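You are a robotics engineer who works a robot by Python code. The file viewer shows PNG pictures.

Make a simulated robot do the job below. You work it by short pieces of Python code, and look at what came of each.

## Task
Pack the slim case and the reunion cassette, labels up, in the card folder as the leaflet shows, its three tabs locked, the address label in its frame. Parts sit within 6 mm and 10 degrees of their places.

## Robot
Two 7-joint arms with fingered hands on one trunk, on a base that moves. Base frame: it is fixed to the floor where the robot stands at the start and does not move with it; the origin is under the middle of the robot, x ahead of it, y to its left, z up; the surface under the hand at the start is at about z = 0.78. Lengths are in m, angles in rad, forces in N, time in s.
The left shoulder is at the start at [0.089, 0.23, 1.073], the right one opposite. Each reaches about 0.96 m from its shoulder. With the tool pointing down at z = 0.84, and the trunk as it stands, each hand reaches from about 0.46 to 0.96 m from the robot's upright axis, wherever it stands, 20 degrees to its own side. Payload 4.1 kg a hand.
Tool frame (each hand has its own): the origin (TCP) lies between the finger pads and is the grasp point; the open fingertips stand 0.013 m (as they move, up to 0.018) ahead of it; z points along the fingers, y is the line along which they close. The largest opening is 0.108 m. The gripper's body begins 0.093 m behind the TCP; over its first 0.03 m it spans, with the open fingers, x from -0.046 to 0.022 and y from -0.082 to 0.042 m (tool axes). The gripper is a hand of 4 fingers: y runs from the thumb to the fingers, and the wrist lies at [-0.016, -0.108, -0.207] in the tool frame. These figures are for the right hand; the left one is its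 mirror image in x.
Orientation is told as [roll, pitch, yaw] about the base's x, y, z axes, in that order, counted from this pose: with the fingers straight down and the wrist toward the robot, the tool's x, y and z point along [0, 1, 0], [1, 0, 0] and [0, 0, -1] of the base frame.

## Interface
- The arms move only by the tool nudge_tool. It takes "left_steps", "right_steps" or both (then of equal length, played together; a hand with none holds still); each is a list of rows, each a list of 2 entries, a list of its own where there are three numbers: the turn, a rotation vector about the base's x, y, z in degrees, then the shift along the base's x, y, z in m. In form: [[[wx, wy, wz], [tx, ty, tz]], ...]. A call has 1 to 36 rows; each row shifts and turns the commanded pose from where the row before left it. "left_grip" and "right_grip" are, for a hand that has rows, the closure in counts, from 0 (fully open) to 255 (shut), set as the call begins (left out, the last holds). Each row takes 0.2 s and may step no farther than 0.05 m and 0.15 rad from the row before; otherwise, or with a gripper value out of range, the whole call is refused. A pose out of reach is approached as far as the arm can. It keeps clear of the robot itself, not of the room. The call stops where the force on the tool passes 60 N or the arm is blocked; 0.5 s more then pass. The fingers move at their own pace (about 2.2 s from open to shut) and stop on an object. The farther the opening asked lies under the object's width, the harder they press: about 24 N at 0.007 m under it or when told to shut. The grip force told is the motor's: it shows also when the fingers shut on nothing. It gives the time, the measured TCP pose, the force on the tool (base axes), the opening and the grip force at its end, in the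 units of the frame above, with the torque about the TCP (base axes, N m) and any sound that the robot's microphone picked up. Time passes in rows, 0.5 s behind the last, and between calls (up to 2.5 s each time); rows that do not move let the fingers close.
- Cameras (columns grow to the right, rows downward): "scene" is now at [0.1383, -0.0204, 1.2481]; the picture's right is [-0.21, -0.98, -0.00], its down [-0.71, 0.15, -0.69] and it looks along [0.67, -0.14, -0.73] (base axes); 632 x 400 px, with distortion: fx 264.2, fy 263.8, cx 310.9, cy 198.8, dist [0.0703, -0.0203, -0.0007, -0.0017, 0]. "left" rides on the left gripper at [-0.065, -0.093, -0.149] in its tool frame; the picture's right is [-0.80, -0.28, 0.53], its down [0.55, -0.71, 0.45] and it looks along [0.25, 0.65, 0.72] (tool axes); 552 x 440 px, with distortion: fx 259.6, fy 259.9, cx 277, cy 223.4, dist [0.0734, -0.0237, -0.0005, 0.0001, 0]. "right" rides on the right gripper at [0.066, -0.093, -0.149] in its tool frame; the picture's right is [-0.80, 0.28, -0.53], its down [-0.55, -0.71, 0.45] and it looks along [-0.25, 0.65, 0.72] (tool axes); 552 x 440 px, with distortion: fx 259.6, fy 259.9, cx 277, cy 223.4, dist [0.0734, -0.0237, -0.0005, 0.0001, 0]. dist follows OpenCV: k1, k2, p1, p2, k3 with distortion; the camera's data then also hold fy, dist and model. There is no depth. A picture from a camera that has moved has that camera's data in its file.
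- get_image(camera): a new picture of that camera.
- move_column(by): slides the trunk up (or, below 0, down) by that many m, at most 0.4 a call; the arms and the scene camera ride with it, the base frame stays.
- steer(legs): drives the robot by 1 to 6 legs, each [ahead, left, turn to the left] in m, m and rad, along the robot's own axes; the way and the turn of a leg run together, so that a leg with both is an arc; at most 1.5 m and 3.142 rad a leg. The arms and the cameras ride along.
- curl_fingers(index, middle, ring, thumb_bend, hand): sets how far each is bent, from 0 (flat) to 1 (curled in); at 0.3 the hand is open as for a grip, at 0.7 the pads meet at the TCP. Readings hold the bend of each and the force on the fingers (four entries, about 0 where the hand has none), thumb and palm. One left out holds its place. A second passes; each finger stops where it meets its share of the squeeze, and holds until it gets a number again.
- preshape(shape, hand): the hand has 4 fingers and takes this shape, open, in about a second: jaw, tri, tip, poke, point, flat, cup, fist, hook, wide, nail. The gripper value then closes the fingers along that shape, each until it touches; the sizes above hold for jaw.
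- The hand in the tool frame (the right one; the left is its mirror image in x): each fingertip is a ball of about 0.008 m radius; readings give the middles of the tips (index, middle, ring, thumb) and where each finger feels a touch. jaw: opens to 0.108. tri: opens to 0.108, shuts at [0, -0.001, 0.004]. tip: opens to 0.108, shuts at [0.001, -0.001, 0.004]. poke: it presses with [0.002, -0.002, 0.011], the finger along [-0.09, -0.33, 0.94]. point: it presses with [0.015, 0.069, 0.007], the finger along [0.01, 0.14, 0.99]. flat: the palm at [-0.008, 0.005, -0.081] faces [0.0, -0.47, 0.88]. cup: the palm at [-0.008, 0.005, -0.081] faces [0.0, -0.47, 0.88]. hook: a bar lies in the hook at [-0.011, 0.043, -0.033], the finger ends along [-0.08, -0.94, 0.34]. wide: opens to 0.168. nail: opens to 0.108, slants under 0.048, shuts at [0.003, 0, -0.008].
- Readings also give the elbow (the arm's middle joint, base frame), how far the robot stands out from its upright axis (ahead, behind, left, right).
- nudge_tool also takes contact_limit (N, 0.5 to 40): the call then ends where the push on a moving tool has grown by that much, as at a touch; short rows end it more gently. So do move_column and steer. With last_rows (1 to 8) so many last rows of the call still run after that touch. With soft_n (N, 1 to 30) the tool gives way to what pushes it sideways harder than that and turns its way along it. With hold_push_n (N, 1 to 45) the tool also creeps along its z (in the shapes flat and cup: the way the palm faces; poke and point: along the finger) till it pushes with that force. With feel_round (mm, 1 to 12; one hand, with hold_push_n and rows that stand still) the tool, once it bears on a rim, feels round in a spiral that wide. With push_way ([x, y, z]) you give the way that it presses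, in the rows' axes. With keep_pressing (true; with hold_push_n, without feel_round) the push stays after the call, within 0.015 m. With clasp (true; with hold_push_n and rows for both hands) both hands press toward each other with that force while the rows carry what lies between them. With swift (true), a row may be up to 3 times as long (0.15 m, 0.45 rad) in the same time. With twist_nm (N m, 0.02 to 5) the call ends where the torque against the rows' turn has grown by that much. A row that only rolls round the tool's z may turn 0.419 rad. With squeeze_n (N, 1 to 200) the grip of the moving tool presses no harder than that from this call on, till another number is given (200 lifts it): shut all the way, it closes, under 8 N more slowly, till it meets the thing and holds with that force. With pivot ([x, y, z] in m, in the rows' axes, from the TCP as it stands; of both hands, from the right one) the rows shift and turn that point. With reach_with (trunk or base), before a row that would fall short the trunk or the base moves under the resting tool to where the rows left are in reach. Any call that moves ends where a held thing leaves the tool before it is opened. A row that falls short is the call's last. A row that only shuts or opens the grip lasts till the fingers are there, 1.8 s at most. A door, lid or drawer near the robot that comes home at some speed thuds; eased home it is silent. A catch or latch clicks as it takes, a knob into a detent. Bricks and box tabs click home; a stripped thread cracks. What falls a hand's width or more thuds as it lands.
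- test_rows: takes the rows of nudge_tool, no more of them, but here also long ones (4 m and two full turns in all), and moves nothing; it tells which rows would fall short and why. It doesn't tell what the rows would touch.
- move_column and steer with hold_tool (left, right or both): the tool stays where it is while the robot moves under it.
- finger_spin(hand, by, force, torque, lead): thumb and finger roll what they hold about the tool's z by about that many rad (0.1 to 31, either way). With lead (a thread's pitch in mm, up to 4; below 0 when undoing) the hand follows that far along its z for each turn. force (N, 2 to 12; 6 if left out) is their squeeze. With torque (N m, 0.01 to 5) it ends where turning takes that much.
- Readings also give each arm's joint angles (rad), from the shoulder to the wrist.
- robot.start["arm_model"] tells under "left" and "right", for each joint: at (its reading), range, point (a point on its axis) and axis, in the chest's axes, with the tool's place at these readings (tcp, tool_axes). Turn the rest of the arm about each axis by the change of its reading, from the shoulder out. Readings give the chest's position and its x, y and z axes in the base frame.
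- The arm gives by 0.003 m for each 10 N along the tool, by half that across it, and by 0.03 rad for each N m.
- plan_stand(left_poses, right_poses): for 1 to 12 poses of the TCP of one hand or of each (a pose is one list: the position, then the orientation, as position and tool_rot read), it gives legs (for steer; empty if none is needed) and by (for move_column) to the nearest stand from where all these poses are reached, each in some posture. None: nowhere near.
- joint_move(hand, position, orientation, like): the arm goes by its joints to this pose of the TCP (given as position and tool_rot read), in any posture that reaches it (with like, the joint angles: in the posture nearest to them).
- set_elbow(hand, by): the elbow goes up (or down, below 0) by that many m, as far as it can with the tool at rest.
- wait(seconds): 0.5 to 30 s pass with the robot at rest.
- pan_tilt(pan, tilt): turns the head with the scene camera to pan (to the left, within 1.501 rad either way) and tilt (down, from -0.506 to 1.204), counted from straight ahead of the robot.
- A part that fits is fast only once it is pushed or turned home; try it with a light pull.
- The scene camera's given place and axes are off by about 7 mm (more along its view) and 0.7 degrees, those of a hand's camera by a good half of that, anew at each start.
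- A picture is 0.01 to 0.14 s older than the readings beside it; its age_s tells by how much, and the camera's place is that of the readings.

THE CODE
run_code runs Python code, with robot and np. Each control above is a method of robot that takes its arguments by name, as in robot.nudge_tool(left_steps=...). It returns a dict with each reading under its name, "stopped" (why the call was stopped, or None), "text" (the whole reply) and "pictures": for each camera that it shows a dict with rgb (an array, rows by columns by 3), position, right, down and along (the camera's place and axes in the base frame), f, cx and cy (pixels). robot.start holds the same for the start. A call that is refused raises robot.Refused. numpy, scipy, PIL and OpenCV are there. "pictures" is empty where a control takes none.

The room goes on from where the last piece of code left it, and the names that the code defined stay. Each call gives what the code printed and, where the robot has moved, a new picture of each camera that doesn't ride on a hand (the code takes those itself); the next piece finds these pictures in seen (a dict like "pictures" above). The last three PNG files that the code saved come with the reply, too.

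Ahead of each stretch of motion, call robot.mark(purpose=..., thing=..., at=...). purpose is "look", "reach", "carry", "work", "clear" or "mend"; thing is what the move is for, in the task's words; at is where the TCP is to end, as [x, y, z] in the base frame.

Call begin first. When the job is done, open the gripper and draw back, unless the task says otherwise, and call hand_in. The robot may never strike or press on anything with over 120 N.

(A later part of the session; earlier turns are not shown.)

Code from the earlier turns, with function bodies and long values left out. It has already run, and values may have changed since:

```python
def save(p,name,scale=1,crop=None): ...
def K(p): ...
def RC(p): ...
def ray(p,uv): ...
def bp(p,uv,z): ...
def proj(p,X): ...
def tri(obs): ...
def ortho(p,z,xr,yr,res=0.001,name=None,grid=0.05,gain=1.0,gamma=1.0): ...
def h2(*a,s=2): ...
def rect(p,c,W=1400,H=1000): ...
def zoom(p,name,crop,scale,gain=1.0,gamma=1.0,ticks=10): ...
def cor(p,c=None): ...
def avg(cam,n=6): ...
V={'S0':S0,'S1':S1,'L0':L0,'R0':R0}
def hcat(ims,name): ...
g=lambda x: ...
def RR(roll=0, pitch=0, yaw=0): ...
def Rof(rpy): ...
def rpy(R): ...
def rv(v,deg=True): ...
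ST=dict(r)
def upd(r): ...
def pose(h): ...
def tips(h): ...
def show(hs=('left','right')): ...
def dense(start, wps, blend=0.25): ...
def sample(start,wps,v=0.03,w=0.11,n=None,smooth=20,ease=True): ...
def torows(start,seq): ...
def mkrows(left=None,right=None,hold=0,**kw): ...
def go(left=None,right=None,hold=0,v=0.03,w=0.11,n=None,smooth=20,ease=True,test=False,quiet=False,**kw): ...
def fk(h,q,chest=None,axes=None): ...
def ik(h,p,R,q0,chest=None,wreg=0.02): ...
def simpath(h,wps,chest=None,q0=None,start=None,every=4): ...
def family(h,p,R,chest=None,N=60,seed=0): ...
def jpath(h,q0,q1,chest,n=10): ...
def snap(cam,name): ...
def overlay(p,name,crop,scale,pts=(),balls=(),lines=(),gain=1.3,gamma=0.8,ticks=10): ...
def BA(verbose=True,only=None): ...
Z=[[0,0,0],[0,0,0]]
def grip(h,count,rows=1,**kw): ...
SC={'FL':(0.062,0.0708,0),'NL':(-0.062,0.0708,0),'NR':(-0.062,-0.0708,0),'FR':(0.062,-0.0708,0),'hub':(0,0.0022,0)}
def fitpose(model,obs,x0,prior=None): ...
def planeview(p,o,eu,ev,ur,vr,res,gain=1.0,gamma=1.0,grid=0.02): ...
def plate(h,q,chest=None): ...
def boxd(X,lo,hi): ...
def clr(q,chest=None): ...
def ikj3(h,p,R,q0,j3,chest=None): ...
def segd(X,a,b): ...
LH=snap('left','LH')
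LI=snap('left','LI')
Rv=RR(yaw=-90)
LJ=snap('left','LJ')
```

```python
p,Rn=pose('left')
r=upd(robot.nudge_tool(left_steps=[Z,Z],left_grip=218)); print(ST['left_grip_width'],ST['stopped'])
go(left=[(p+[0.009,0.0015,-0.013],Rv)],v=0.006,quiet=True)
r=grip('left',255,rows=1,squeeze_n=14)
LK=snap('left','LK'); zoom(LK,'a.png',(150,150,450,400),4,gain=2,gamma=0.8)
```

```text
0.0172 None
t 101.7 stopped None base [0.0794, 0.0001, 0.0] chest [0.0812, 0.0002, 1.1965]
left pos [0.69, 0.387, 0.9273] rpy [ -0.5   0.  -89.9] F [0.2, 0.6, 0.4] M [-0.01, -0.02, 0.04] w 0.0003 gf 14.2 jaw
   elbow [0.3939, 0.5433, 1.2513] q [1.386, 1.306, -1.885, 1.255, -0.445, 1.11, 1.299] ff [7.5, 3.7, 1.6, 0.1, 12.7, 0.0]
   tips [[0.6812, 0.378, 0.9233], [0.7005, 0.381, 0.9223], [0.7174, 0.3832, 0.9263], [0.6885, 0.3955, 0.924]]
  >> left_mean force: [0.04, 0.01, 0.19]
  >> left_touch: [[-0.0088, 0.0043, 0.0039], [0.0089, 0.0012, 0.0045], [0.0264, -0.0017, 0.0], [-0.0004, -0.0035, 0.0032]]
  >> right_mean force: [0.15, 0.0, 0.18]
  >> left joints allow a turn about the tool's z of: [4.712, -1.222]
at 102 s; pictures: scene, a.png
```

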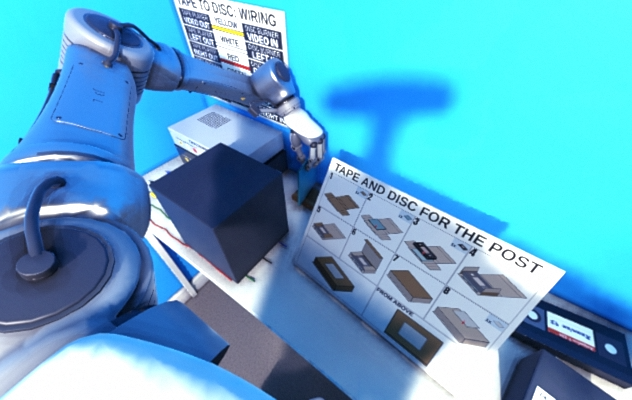

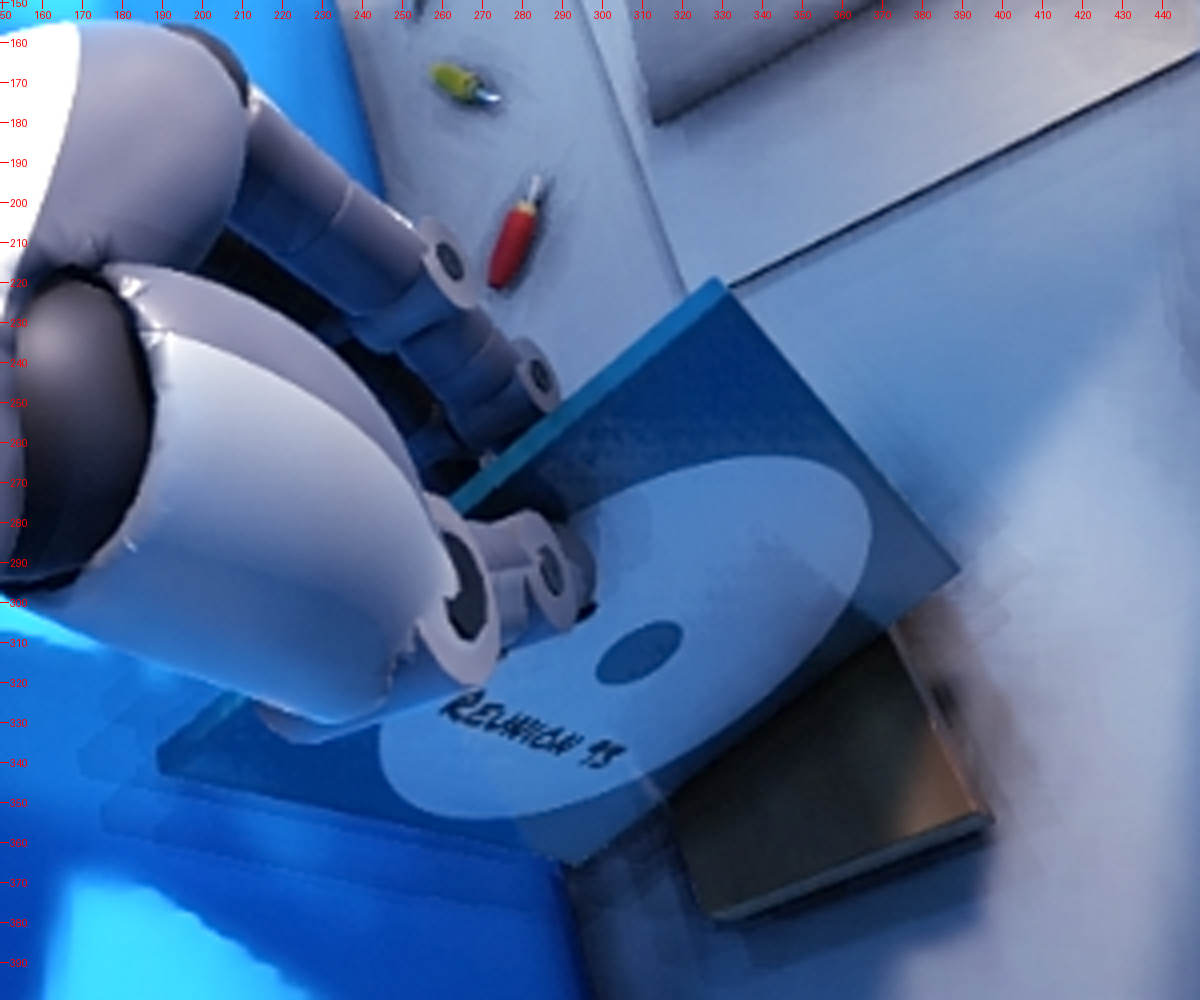

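```python
robot.mark(purpose='carry',thing='slim case',at=[0.409,-0.487,0.83])
go(left=[((0.68,0.388,1.17),Rv),((0.59,0.33,1.205),RR(yaw=-105))],v=0.028); print(ST['left_fingertips'])
LL=snap('left','LL'); zoom(LL,'a.png',(150,150,450,400),3,gain=1.6,gamma=0.8)
c2=np.array(ST['chest position'])+[-0.18,-0.52,0]
q=simpath('left',[((0.41,-0.35,1.13),RR(yaw=-190)),((0.41,-0.55,0.97),RR(yaw=-270)),((0.41,-0.49,0.83),rv([-65,0,0])@RR(yaw=90))],chest=c2)
q=simpath('left',[((0.45,-0.42,0.95),RR(yaw=90)),((0.65,-0.285,0.92),RR(yaw=4)),((0.65,-0.285,0.79),None),((0.64,-0.29,0.92),None),((0.5,-0.45,0.93),RR(yaw=94)),((0.41,-0.54,0.9),RR(yaw=180)),((0.41,-0.54,0.8),None)],chest=c2,q0=q)
```

```text
t 105.2 stopped None base [0.0794, 0.0001, 0.0] chest [0.0817, -0.0003, 1.195]
left pos [0.5918, 0.332, 1.2024] rpy [ 1.000e-01  0.000e+00 -1.047e+02] F [0.2, -0.8, -0.4] M [-0.02, 0.03, -0.05] w 0.0005 gf 14.3 jaw
   elbow [0.3223, 0.5546, 1.3641] q [1.878, 1.525, -1.787, 1.529, -0.539, 1.531, 1.599] ff [7.7, 3.3, 1.6, 0.0, 12.7, 0.0]
   tips [[0.5814, 0.3261, 1.1982], [0.6004, 0.3235, 1.1975], [0.6185, 0.322, 1.2024], [0.5925, 0.3406, 1.1991]]
  >> left_touch: [[-0.0086, 0.0031, 0.004], [0.0095, -0.0003, 0.004], [0.0266, -0.0025, 0.0], [-0.0008, -0.0027, 0.0036]]
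  >> left joints allow a turn about the tool's z of: [4.712, -1.222]
[[-0.0086, 0.0084, 0.0042], [0.0105, 0.006, 0.0049], [0.0284, 0.0029, 0.0], [-0.0015, -0.0085, 0.0033]]
0 [ 0.408 -0.191  1.203] err 0.000 q [ 1.87  1.51 -1.78  1.53 -0.54  1.54  1.58] elbow [0.147 0.033 1.365] wrist [ 0.454 -0.092  1.41 ]
4 [ 0.408 -0.235  1.183] err 0.000 q [ 1.84  1.35 -1.76  1.51 -0.55  1.66  1.32] elbow [0.199 0.002 1.364] wrist [ 0.49  -0.162  1.39 ]
8 [ 0.409 -0.282  1.161] err 0.000 q [ 1.82  1.18 -1.72  1.48 -0.61  1.78  1.06] elbow [ 0.251 -0.043  1.36 ] wrist [ 0.513 -0.25   1.368]
12 [ 0.41  -0.33   1.139] err 0.000 q [ 1.81  1.   -1.69  1.46 -0.72  1.89  0.8 ] elbow [ 0.295 -0.096  1.355] wrist [ 0.518 -0.344  1.347]
16 [ 0.41  -0.385  1.102] err 0.000 q [ 1.81  0.8  -1.67  1.45 -0.87  1.94  0.54] elbow [ 0.331 -0.16   1.342] wrist [ 0.502 -0.444  1.309]
20 [ 0.41  -0.447  1.052] err 0.000 q [ 1.8   0.6  -1.66  1.43 -1.05  1.94  0.27] elbow [ 0.355 -0.233  1.323] wrist [ 0.469 -0.539  1.26 ]
24 [ 0.41  -0.509  1.003] err 0.000 q [ 1.8   0.4  -1.67  1.4  -1.25  1.9  -0.02] elbow [ 0.364 -0.305  1.305] wrist [ 0.425 -0.617  1.21 ]
28 [ 0.41  -0.542  0.95 ] err 0.000 q [ 1.75  0.39 -1.65  1.49 -1.42  1.7  -0.18] elbow [ 0.368 -0.304  1.282] wrist [ 0.394 -0.615  1.172]
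32 [ 0.41  -0.519  0.897] err 0.000 q [ 1.53  0.66 -1.58  1.72 -1.56  1.31 -0.21] elbow [ 0.359 -0.179  1.23 ] wrist [ 0.394 -0.493  1.129]
36 [ 0.41  -0.496  0.844] err 0.000 q [ 1.21  0.88 -1.5   1.78 -1.6   0.88 -0.48] elbow [ 0.305 -0.074  1.15 ] wrist [ 0.394 -0.375  1.044]
38 [ 0.41 -0.49  0.83] err 0.000 q [ 1.11  0.91 -1.47  1.76 -1.55  0.78 -0.62] elbow [ 0.285 -0.054  1.125] wrist [ 0.394 -0.348  1.016]
0 [ 0.411 -0.488  0.834] err 0.000 q [ 1.14  0.91 -1.48  1.76 -1.56  0.81 -0.59] elbow [ 0.29  -0.057  1.133] wrist [ 0.395 -0.353  1.024]
4 [ 0.426 -0.463  0.877] err 0.000 q [ 1.42  0.83 -1.57  1.76 -1.59  1.2  -0.36] elbow [ 0.332 -0.11   1.212] wrist [ 0.409 -0.414  1.105]
8 [ 0.441 -0.436  0.923] err 0.000 q [ 1.64  0.67 -1.67  1.64 -1.54  1.58 -0.31] elbow [ 0.357 -0.187  1.272] wrist [ 0.425 -0.488  1.151]
12 [ 0.477 -0.402  0.946] err 0.000 q [ 1.74  0.61 -1.77  1.57 -1.63  1.7  -0.53] elbow [ 0.359 -0.218  1.3  ] wrist [ 0.439 -0.505  1.153]
16 [ 0.535 -0.362  0.937] err 0.000 q [ 1.74  0.74 -1.82  1.6  -1.86  1.46 -0.96] elbow [ 0.346 -0.174  1.31 ] wrist [ 0.458 -0.439  1.144]
20 [ 0.594 -0.323  0.928] err 0.000 q [ 1.7   0.86 -1.84  1.55 -1.98  1.12 -1.43] elbow [ 0.327 -0.125  1.305] wrist [ 0.491 -0.36   1.135]
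24 [ 0.65  -0.285  0.91 ] err 0.000 q [ 1.59  0.94 -1.82  1.34 -1.86  0.73 -2.09] elbow [ 0.315 -0.09   1.274] wrist [ 0.541 -0.276  1.117]
28 [ 0.649 -0.285  0.8  ] err 0.000 q [ 1.43  0.82 -1.84  1.22 -2.01  0.61 -1.97] elbow [ 0.333 -0.112  1.207] wrist [ 0.54  -0.277  1.007]
32 [ 0.639 -0.291  0.918] err 0.000 q [ 1.61  0.95 -1.82  1.4  -1.89  0.76 -2.02] elbow [ 0.313 -0.088  1.282] wrist [ 0.53  -0.284  1.125]
36 [ 0.6   -0.336  0.923] err 0.000 q [ 1.69  0.82 -1.83  1.5  -1.98  1.15 -1.41] elbow [ 0.336 -0.139  1.298] wrist [ 0.498 -0.376  1.13 ]
40 [ 0.56  -0.381  0.926] err 0.000 q [ 1.71  0.66 -1.81  1.46 -1.84  1.46 -0.99] elbow [ 0.356 -0.2    1.293] wrist [ 0.485 -0.46   1.133]
44 [ 0.521 -0.426  0.928] err 0.000 q [ 1.71  0.51 -1.77  1.33 -1.65  1.7  -0.62] elbow [ 0.368 -0.253  1.276] wrist [ 0.487 -0.53   1.136]
48 [ 0.488 -0.462  0.926] err 0.000 q [ 1.66  0.4  -1.72  1.18 -1.44  1.84 -0.26] elbow [ 0.373 -0.288  1.25 ] wrist [ 0.501 -0.571  1.133]
52 [ 0.462 -0.488  0.917] err 0.000 q [ 1.6   0.35 -1.68  1.08 -1.25  1.88  0.12] elbow [ 0.374 -0.299  1.22 ] wrist [ 0.52  -0.581  1.124]
56 [ 0.435 -0.515  0.908] err 0.000 q [ 1.53  0.35 -1.62  1.06 -1.08  1.81  0.54] elbow [ 0.373 -0.29   1.195] wrist [ 0.527 -0.574  1.116]
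60 [ 0.41  -0.54   0.891] err 0.000 q [ 1.45  0.39 -1.58  1.15 -0.98  1.61  0.94] elbow [ 0.371 -0.267  1.17 ] wrist [ 0.518 -0.556  1.098]
64 [ 0.41 -0.54  0.8 ] err 0.000 q [ 1.34  0.31 -1.64  1.01 -1.04  1.54  0.84] elbow [ 0.362 -0.284  1.117] wrist [ 0.518 -0.556  1.007]
at 105 s; pictures: scene, a.png
```

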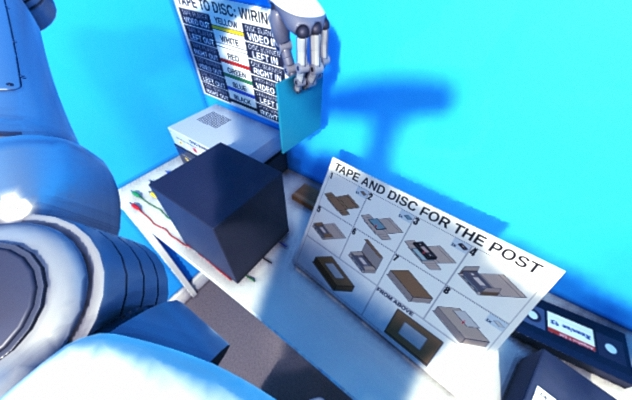

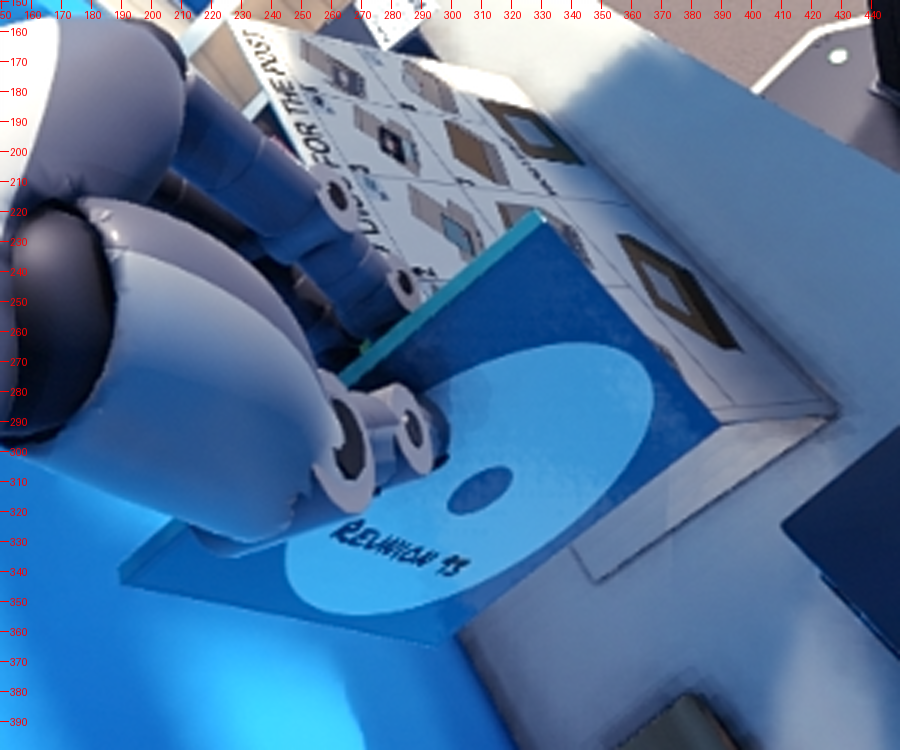

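```python
upd(robot.steer(legs=[[-0.18,-0.52,0]])); show()
upd(robot.pan_tilt(pan=0.08,tilt=0.88))
S14=snap('scene','S14'); LM=snap('left','LM'); R2=snap('right','R2')
save(S14,'a.png',2); zoom(LM,'b.png',(0,0,552,440),2,gain=1.3,gamma=0.8,ticks=50); zoom(R2,'c.png',(0,0,552,440),2,gain=1.3,gamma=0.8,ticks=50)
```

```text
t 109.1 stopped None base [-0.1064, -0.5288, -0.007] chest [-0.1028, -0.5299, 1.1943]
left pos [0.4077, -0.2039, 1.2039] rpy [   0.2    0.2 -105.8] F [0.8, -0.4, -1.1] M [-0.03, -0.01, 0.02] w 0.0009 gf 14.0 jaw
   elbow [0.1422, 0.021, 1.3662] q [1.876, 1.524, -1.785, 1.527, -0.541, 1.534, 1.592] ff [7.5, 3.2, 1.9, 0.0, 12.5, 0.0]
   tips [[0.3963, -0.2097, 1.1998], [0.4162, -0.2125, 1.199], [0.4336, -0.2155, 1.2029], [0.4086, -0.1953, 1.2006]]
right pos [0.3534, -1.0043, 1.1635] rpy [ 0.1  0.1 -0.6] F [-0.3, -0.3, -0.6] M [-0.01, 0.0, 0.02] w 0.1076 gf 0.1 jaw
   elbow [-0.0107, -1.151, 1.1761] q [0.044, 1.48, 0.565, 2.3, 1.482, -1.593, 0.689] ff [0.0, 0.0, 0.0, 0.0, 0.0, 0.0]
   tips [[0.415, -0.9962, 1.1588], [0.4149, -1.0147, 1.1584], [0.415, -1.0317, 1.1638], [0.293, -1.0108, 1.1618]]
  >> left_touch: [[-0.0099, 0.0033, 0.0038], [0.0094, 0.0006, 0.004], [0.0272, -0.002, -0.0005], [-0.0002, -0.0036, 0.0025]]
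at 110 s; pictures: scene, a.png, b.png, c.png
```

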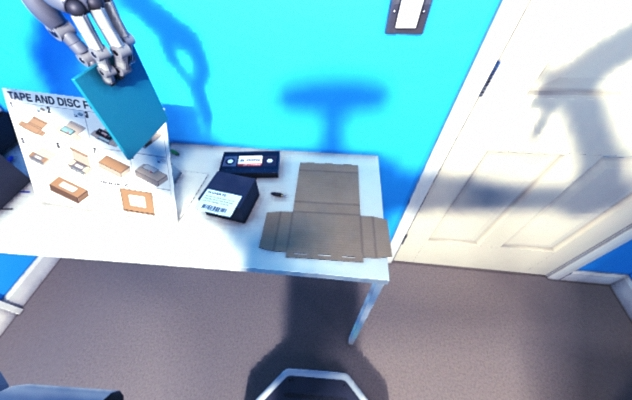

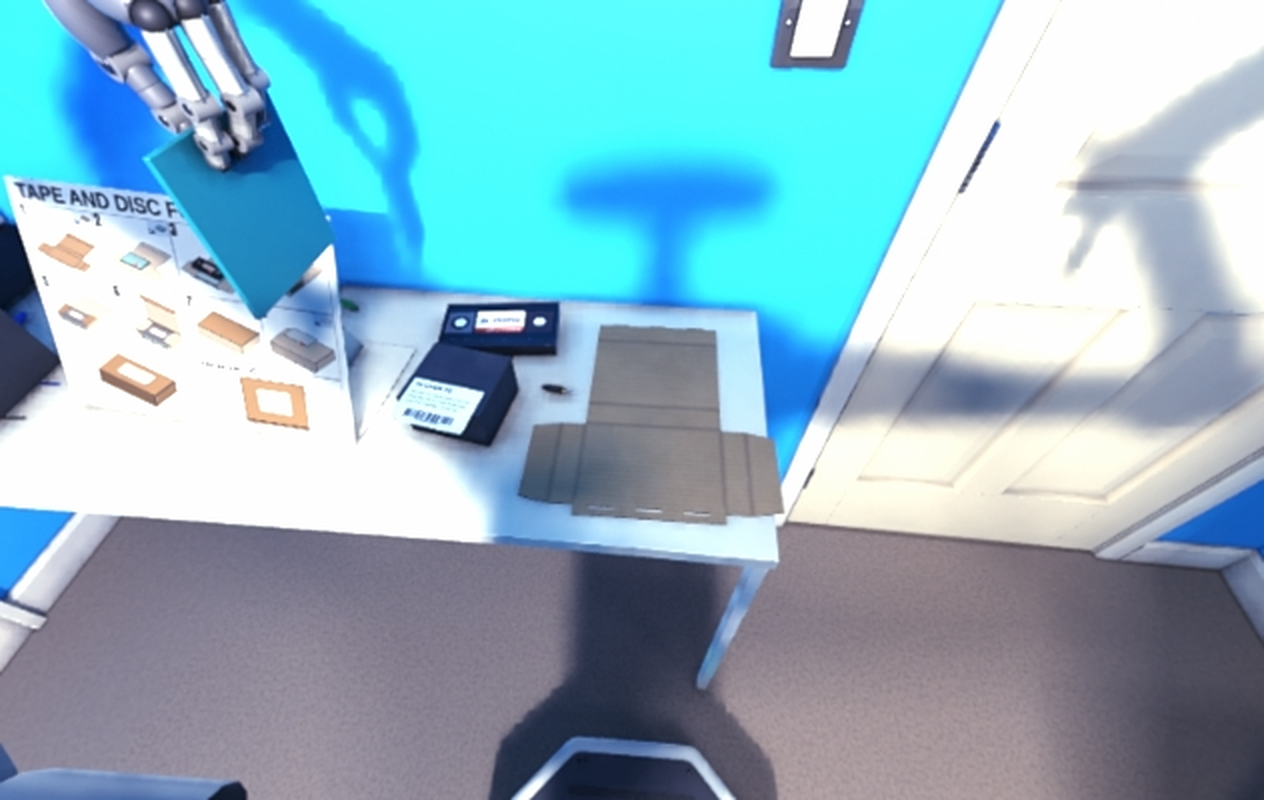

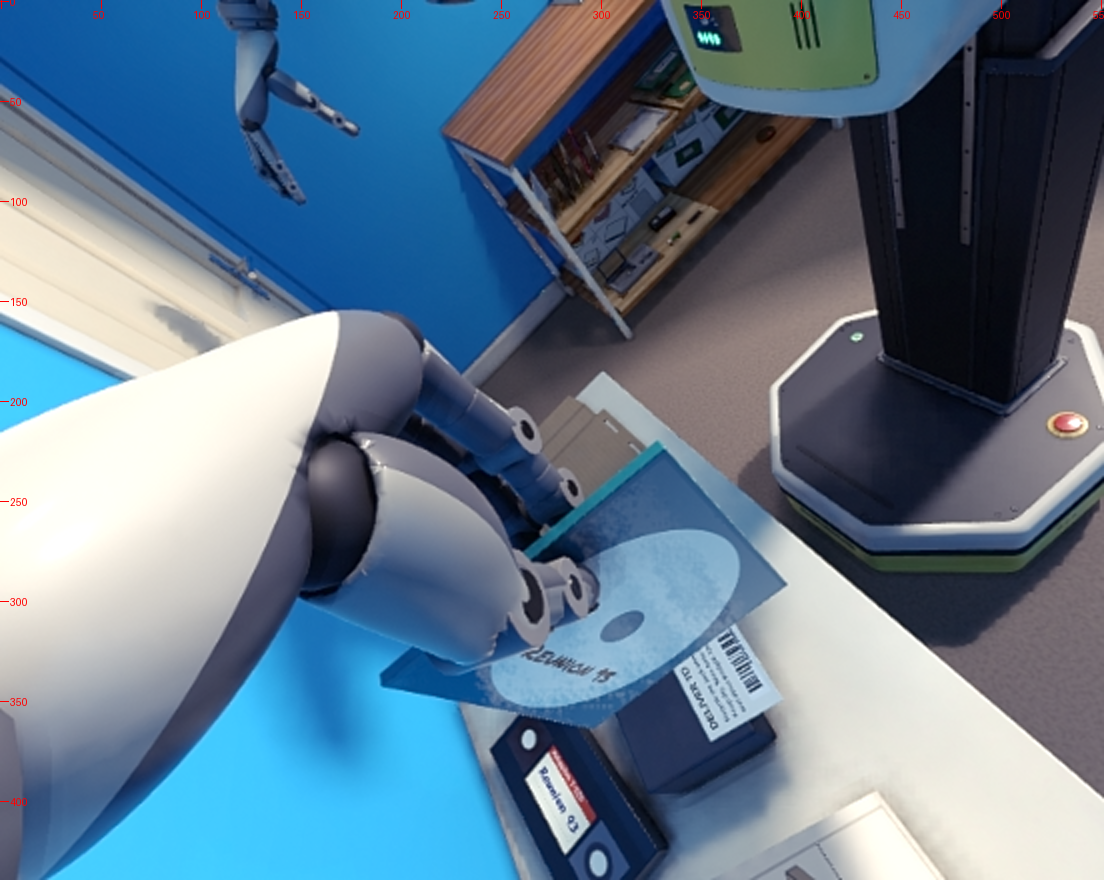

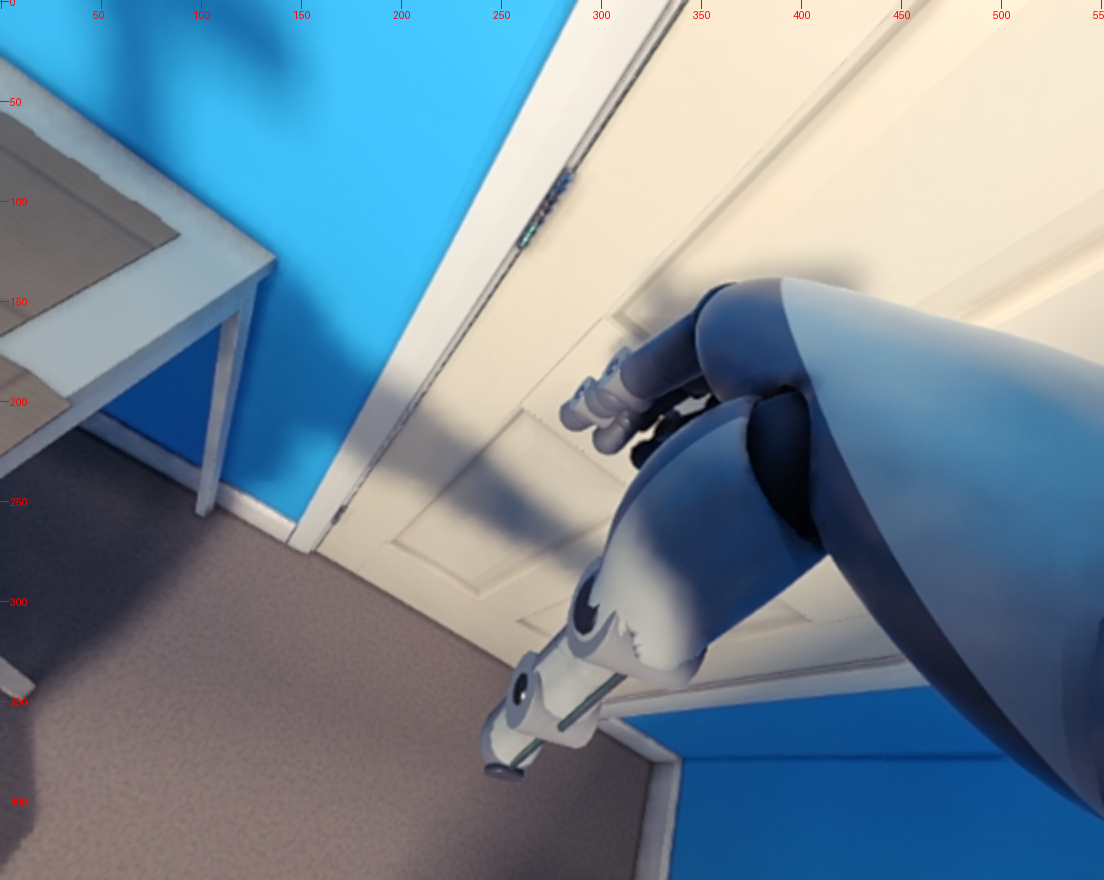

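```python
RL=lambda a: rv([-a,0,0])@RR(yaw=90)
WL=[((0.41,-0.35,1.12),RR(yaw=-185)),((0.41,-0.49,1.0),rv([-12,0,0])@RR(yaw=-262)),((0.41,-0.50,0.915),RL(40))]
WR=[((0.42,-0.80,1.03),RR(yaw=45)),((0.46,-0.72,0.89),RR(yaw=80))]
go(left=WL,right=WR,v=0.04,w=0.135,test=True)
```

```text
26 rows: every row is in reach
left fingertips at the last pose, as now bent (base frame): [[0.42, -0.495, 0.906], [0.401, -0.497, 0.907], [0.384, -0.496, 0.911], [0.412, -0.507, 0.918]]
right fingertips at the last pose, as now bent (base frame): [[0.461, -0.657, 0.888], [0.48, -0.66, 0.888], [0.498, -0.663, 0.892], [0.456, -0.78, 0.89]]
at 110 s; pictures: scene
```

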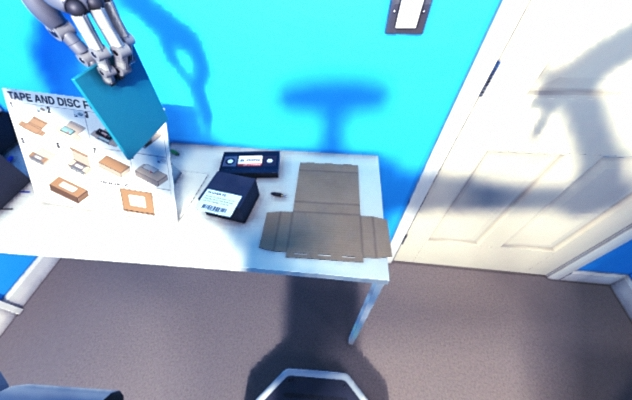

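```python
go(left=WL,right=WR,v=0.04,w=0.12)
S15=snap('scene','S15'); LN=snap('left','LN'); R3=snap('right','R3')
zoom(S15,'a.png',(230,110,430,290),6); zoom(LN,'b.png',(0,0,552,440),2.4,gain=1.3,gamma=0.8,ticks=20); zoom(R3,'c.png',(0,0,552,440),2.4,gain=1.3,gamma=0.8,ticks=20)
```

```text
t 117.5 stopped None base [-0.1063, -0.5287, -0.007] chest [-0.1019, -0.5304, 1.1945]
left pos [0.4109, -0.4984, 0.9158] rpy [-0.3 39.7 89.8] F [-0.9, 0.3, -0.2] M [0.01, 0.04, 0.03] w 0.0008 gf 14.1 jaw
   elbow [0.333, -0.1375, 1.2564] q [1.55, 0.824, -1.623, 1.82, -1.513, 1.178, -0.284] ff [7.0, 3.3, 2.1, 0.0, 11.6, 0.1]
   tips [[0.4203, -0.4943, 0.9072], [0.4004, -0.4969, 0.9082], [0.3834, -0.4971, 0.9127], [0.4124, -0.507, 0.9187]]
right pos [0.4591, -0.7199, 0.8922] rpy [ 0.3 -0.2 79.8] F [-0.5, -0.6, 0.7] M [0.0, 0.0, 0.02] w 0.1076 gf 0.0 jaw
   elbow [0.1886, -1.0409, 1.0338] q [0.66, 0.925, -0.59, 2.028, 1.473, -1.274, -0.442] ff [0.0, 0.0, 0.0, 0.0, 0.0, 0.0]
   tips [[0.4613, -0.6578, 0.8878], [0.4795, -0.661, 0.8873], [0.4963, -0.6637, 0.8927], [0.4555, -0.7805, 0.8902]]
  >> left_touch: [[-0.0104, 0.0026, 0.0042], [0.0098, -0.0002, 0.0037], [0.0269, -0.0028, 0.0009], [-0.0003, -0.0036, 0.0029]]
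  >> left joints allow a turn about the tool's z of: [4.363, -6.109]
  >> right joints allow a turn about the tool's z of: [1.92, -2.967]
at 117 s; pictures: scene, a.png, b.png, c.png
```

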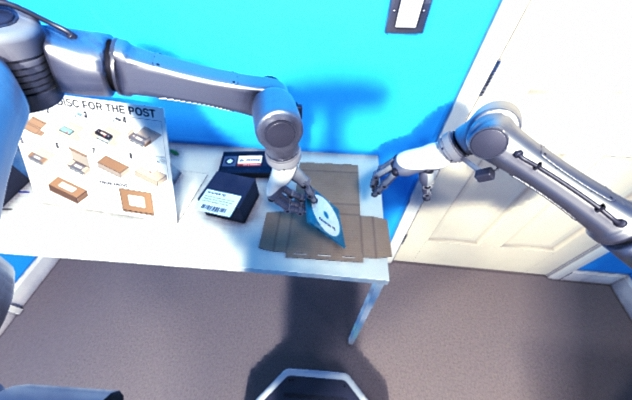

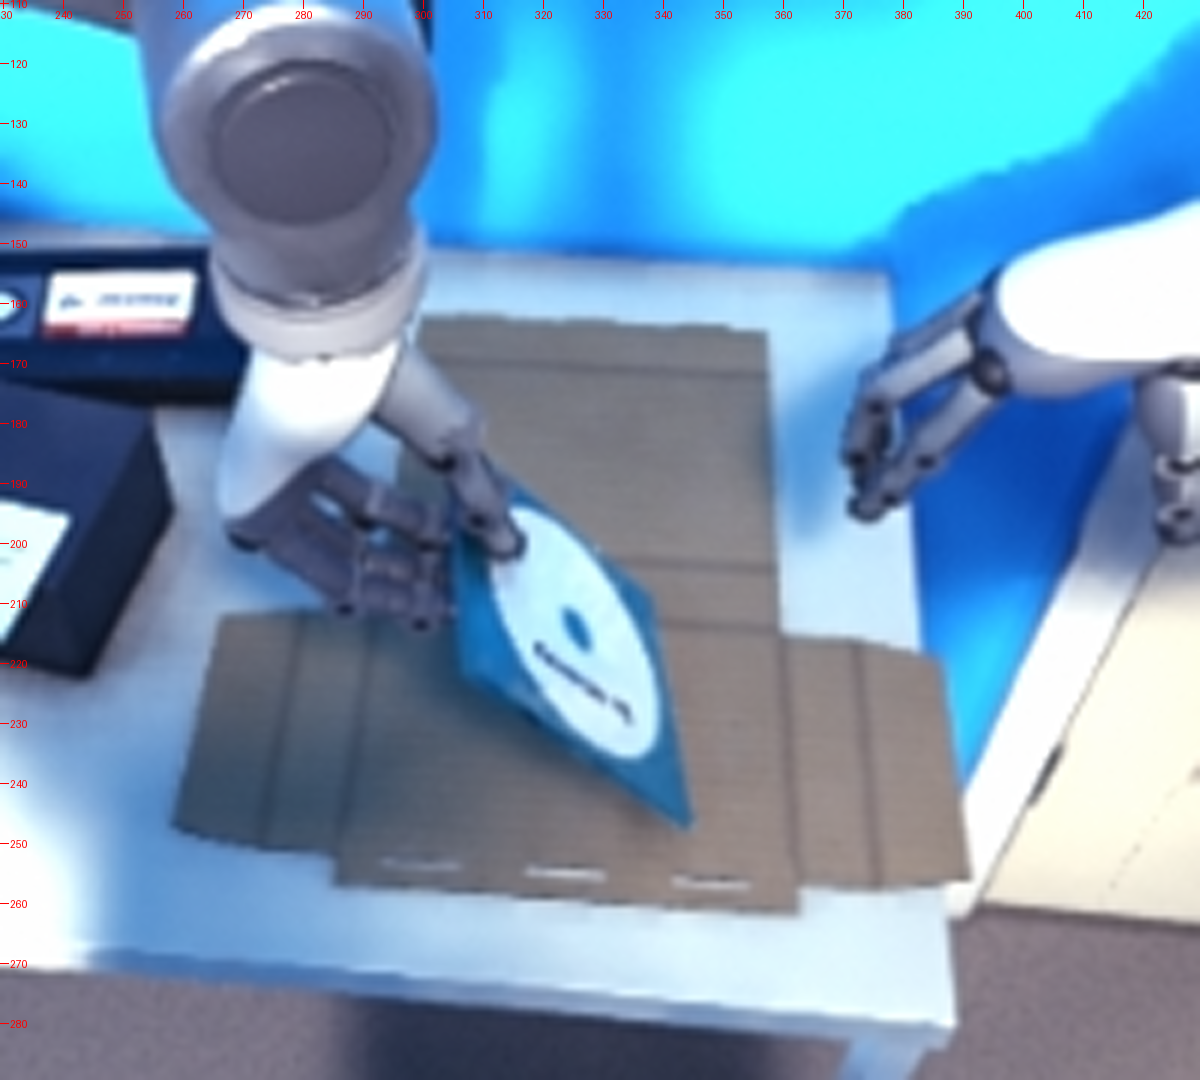

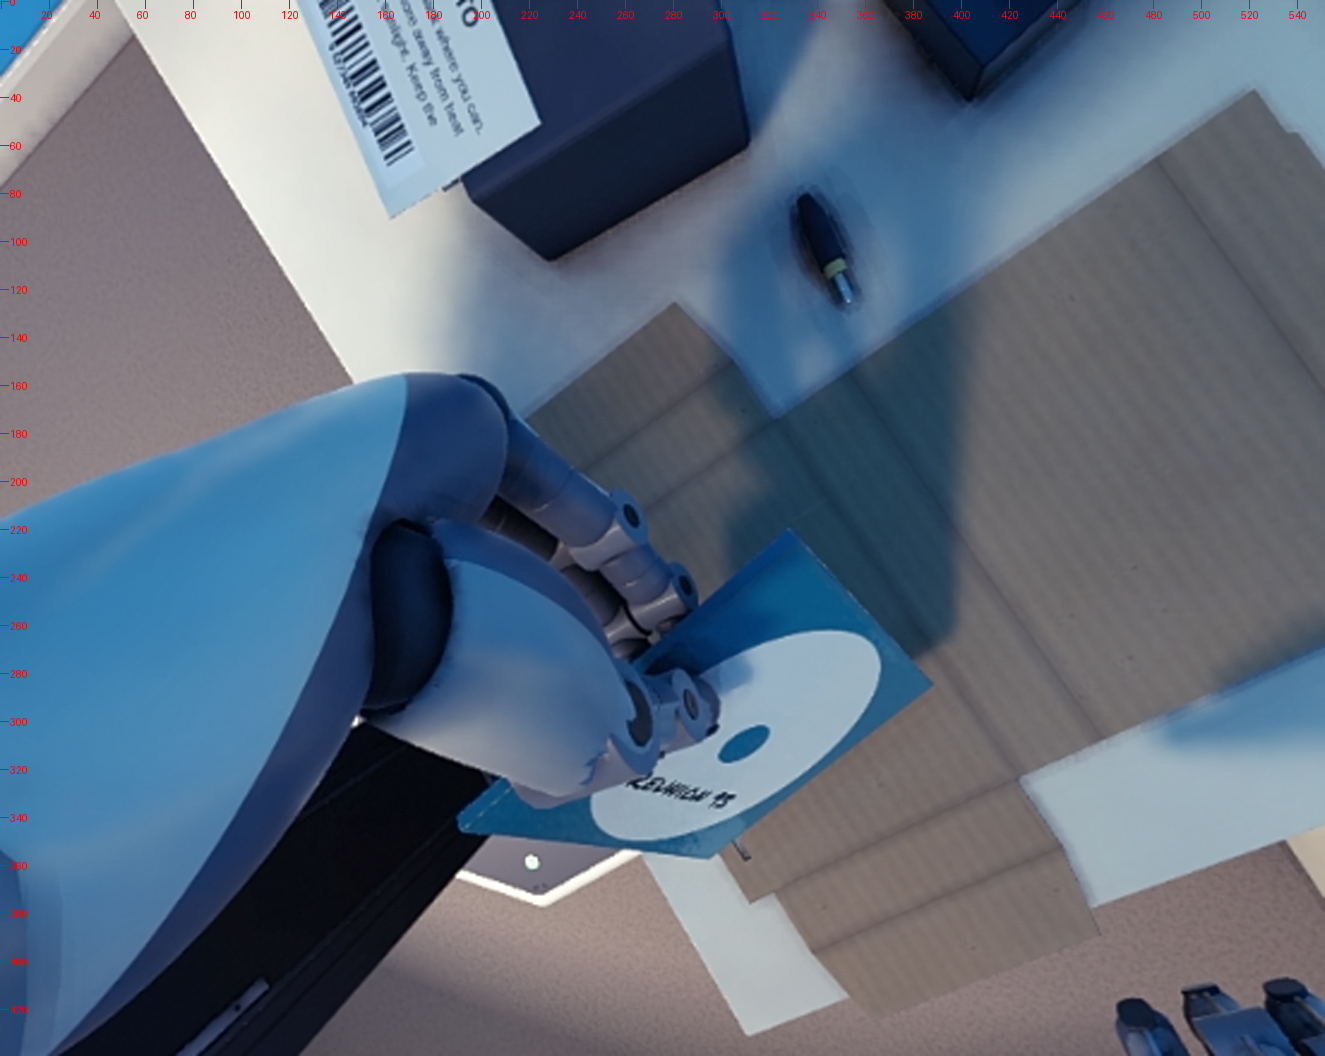

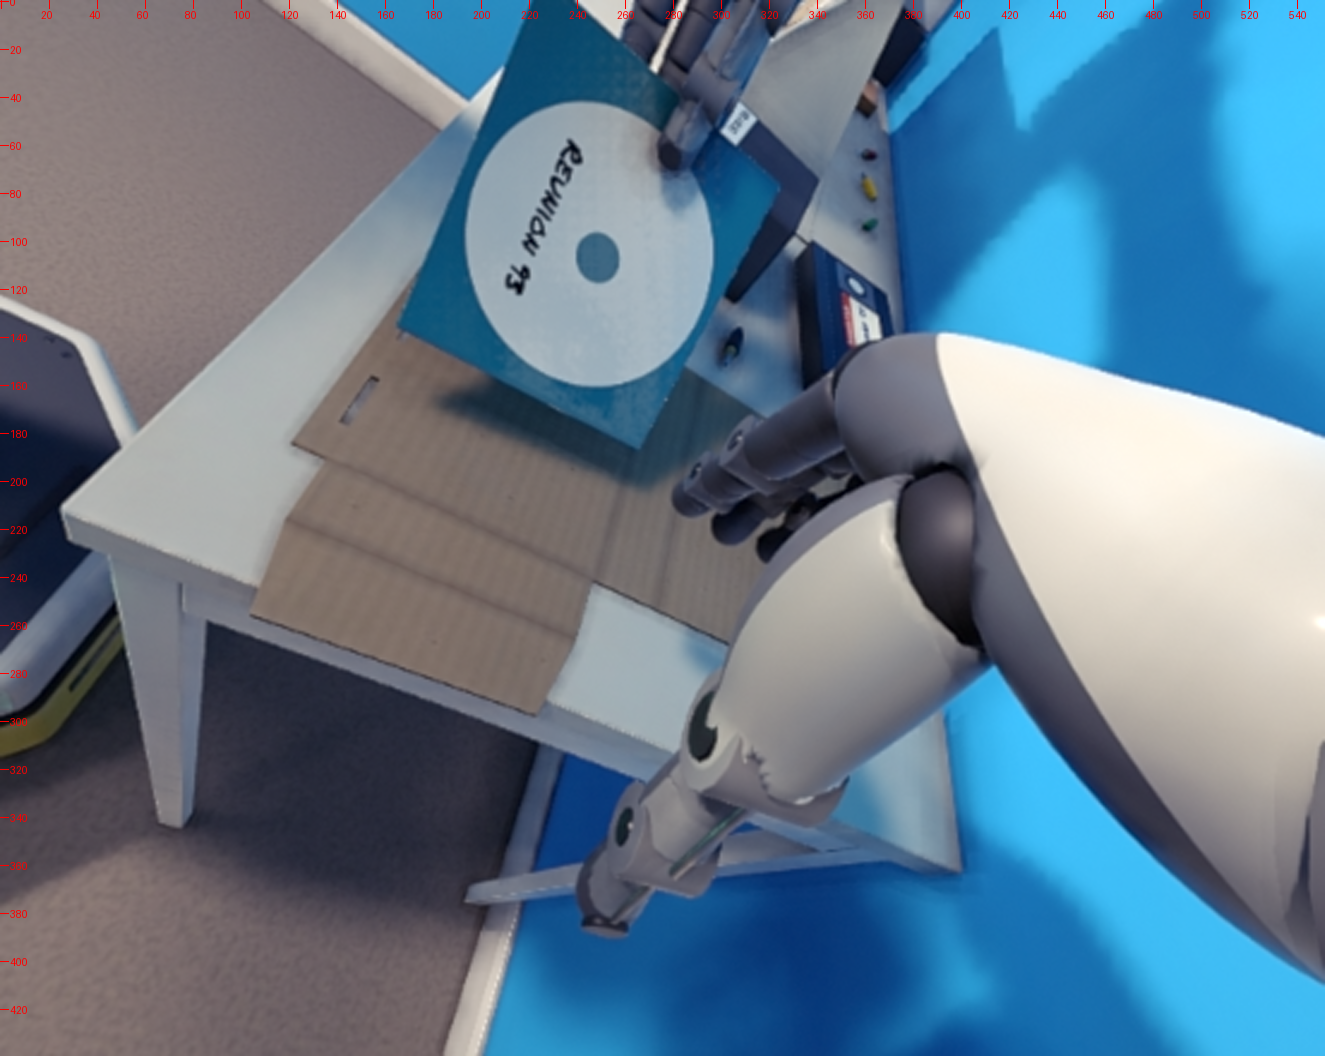

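```python
zoom(R3,'a.png',(90,40,350,310),5,gain=1.4,gamma=0.8); zoom(LN,'b.png',(260,200,480,440),5.5,gain=1.5,gamma=0.8); zoom(LN,'c.png',(130,10,552,200),3.5,gain=1.5,gamma=0.8)
```

```text
at 117 s; pictures: a.png, b.png, c.png
```

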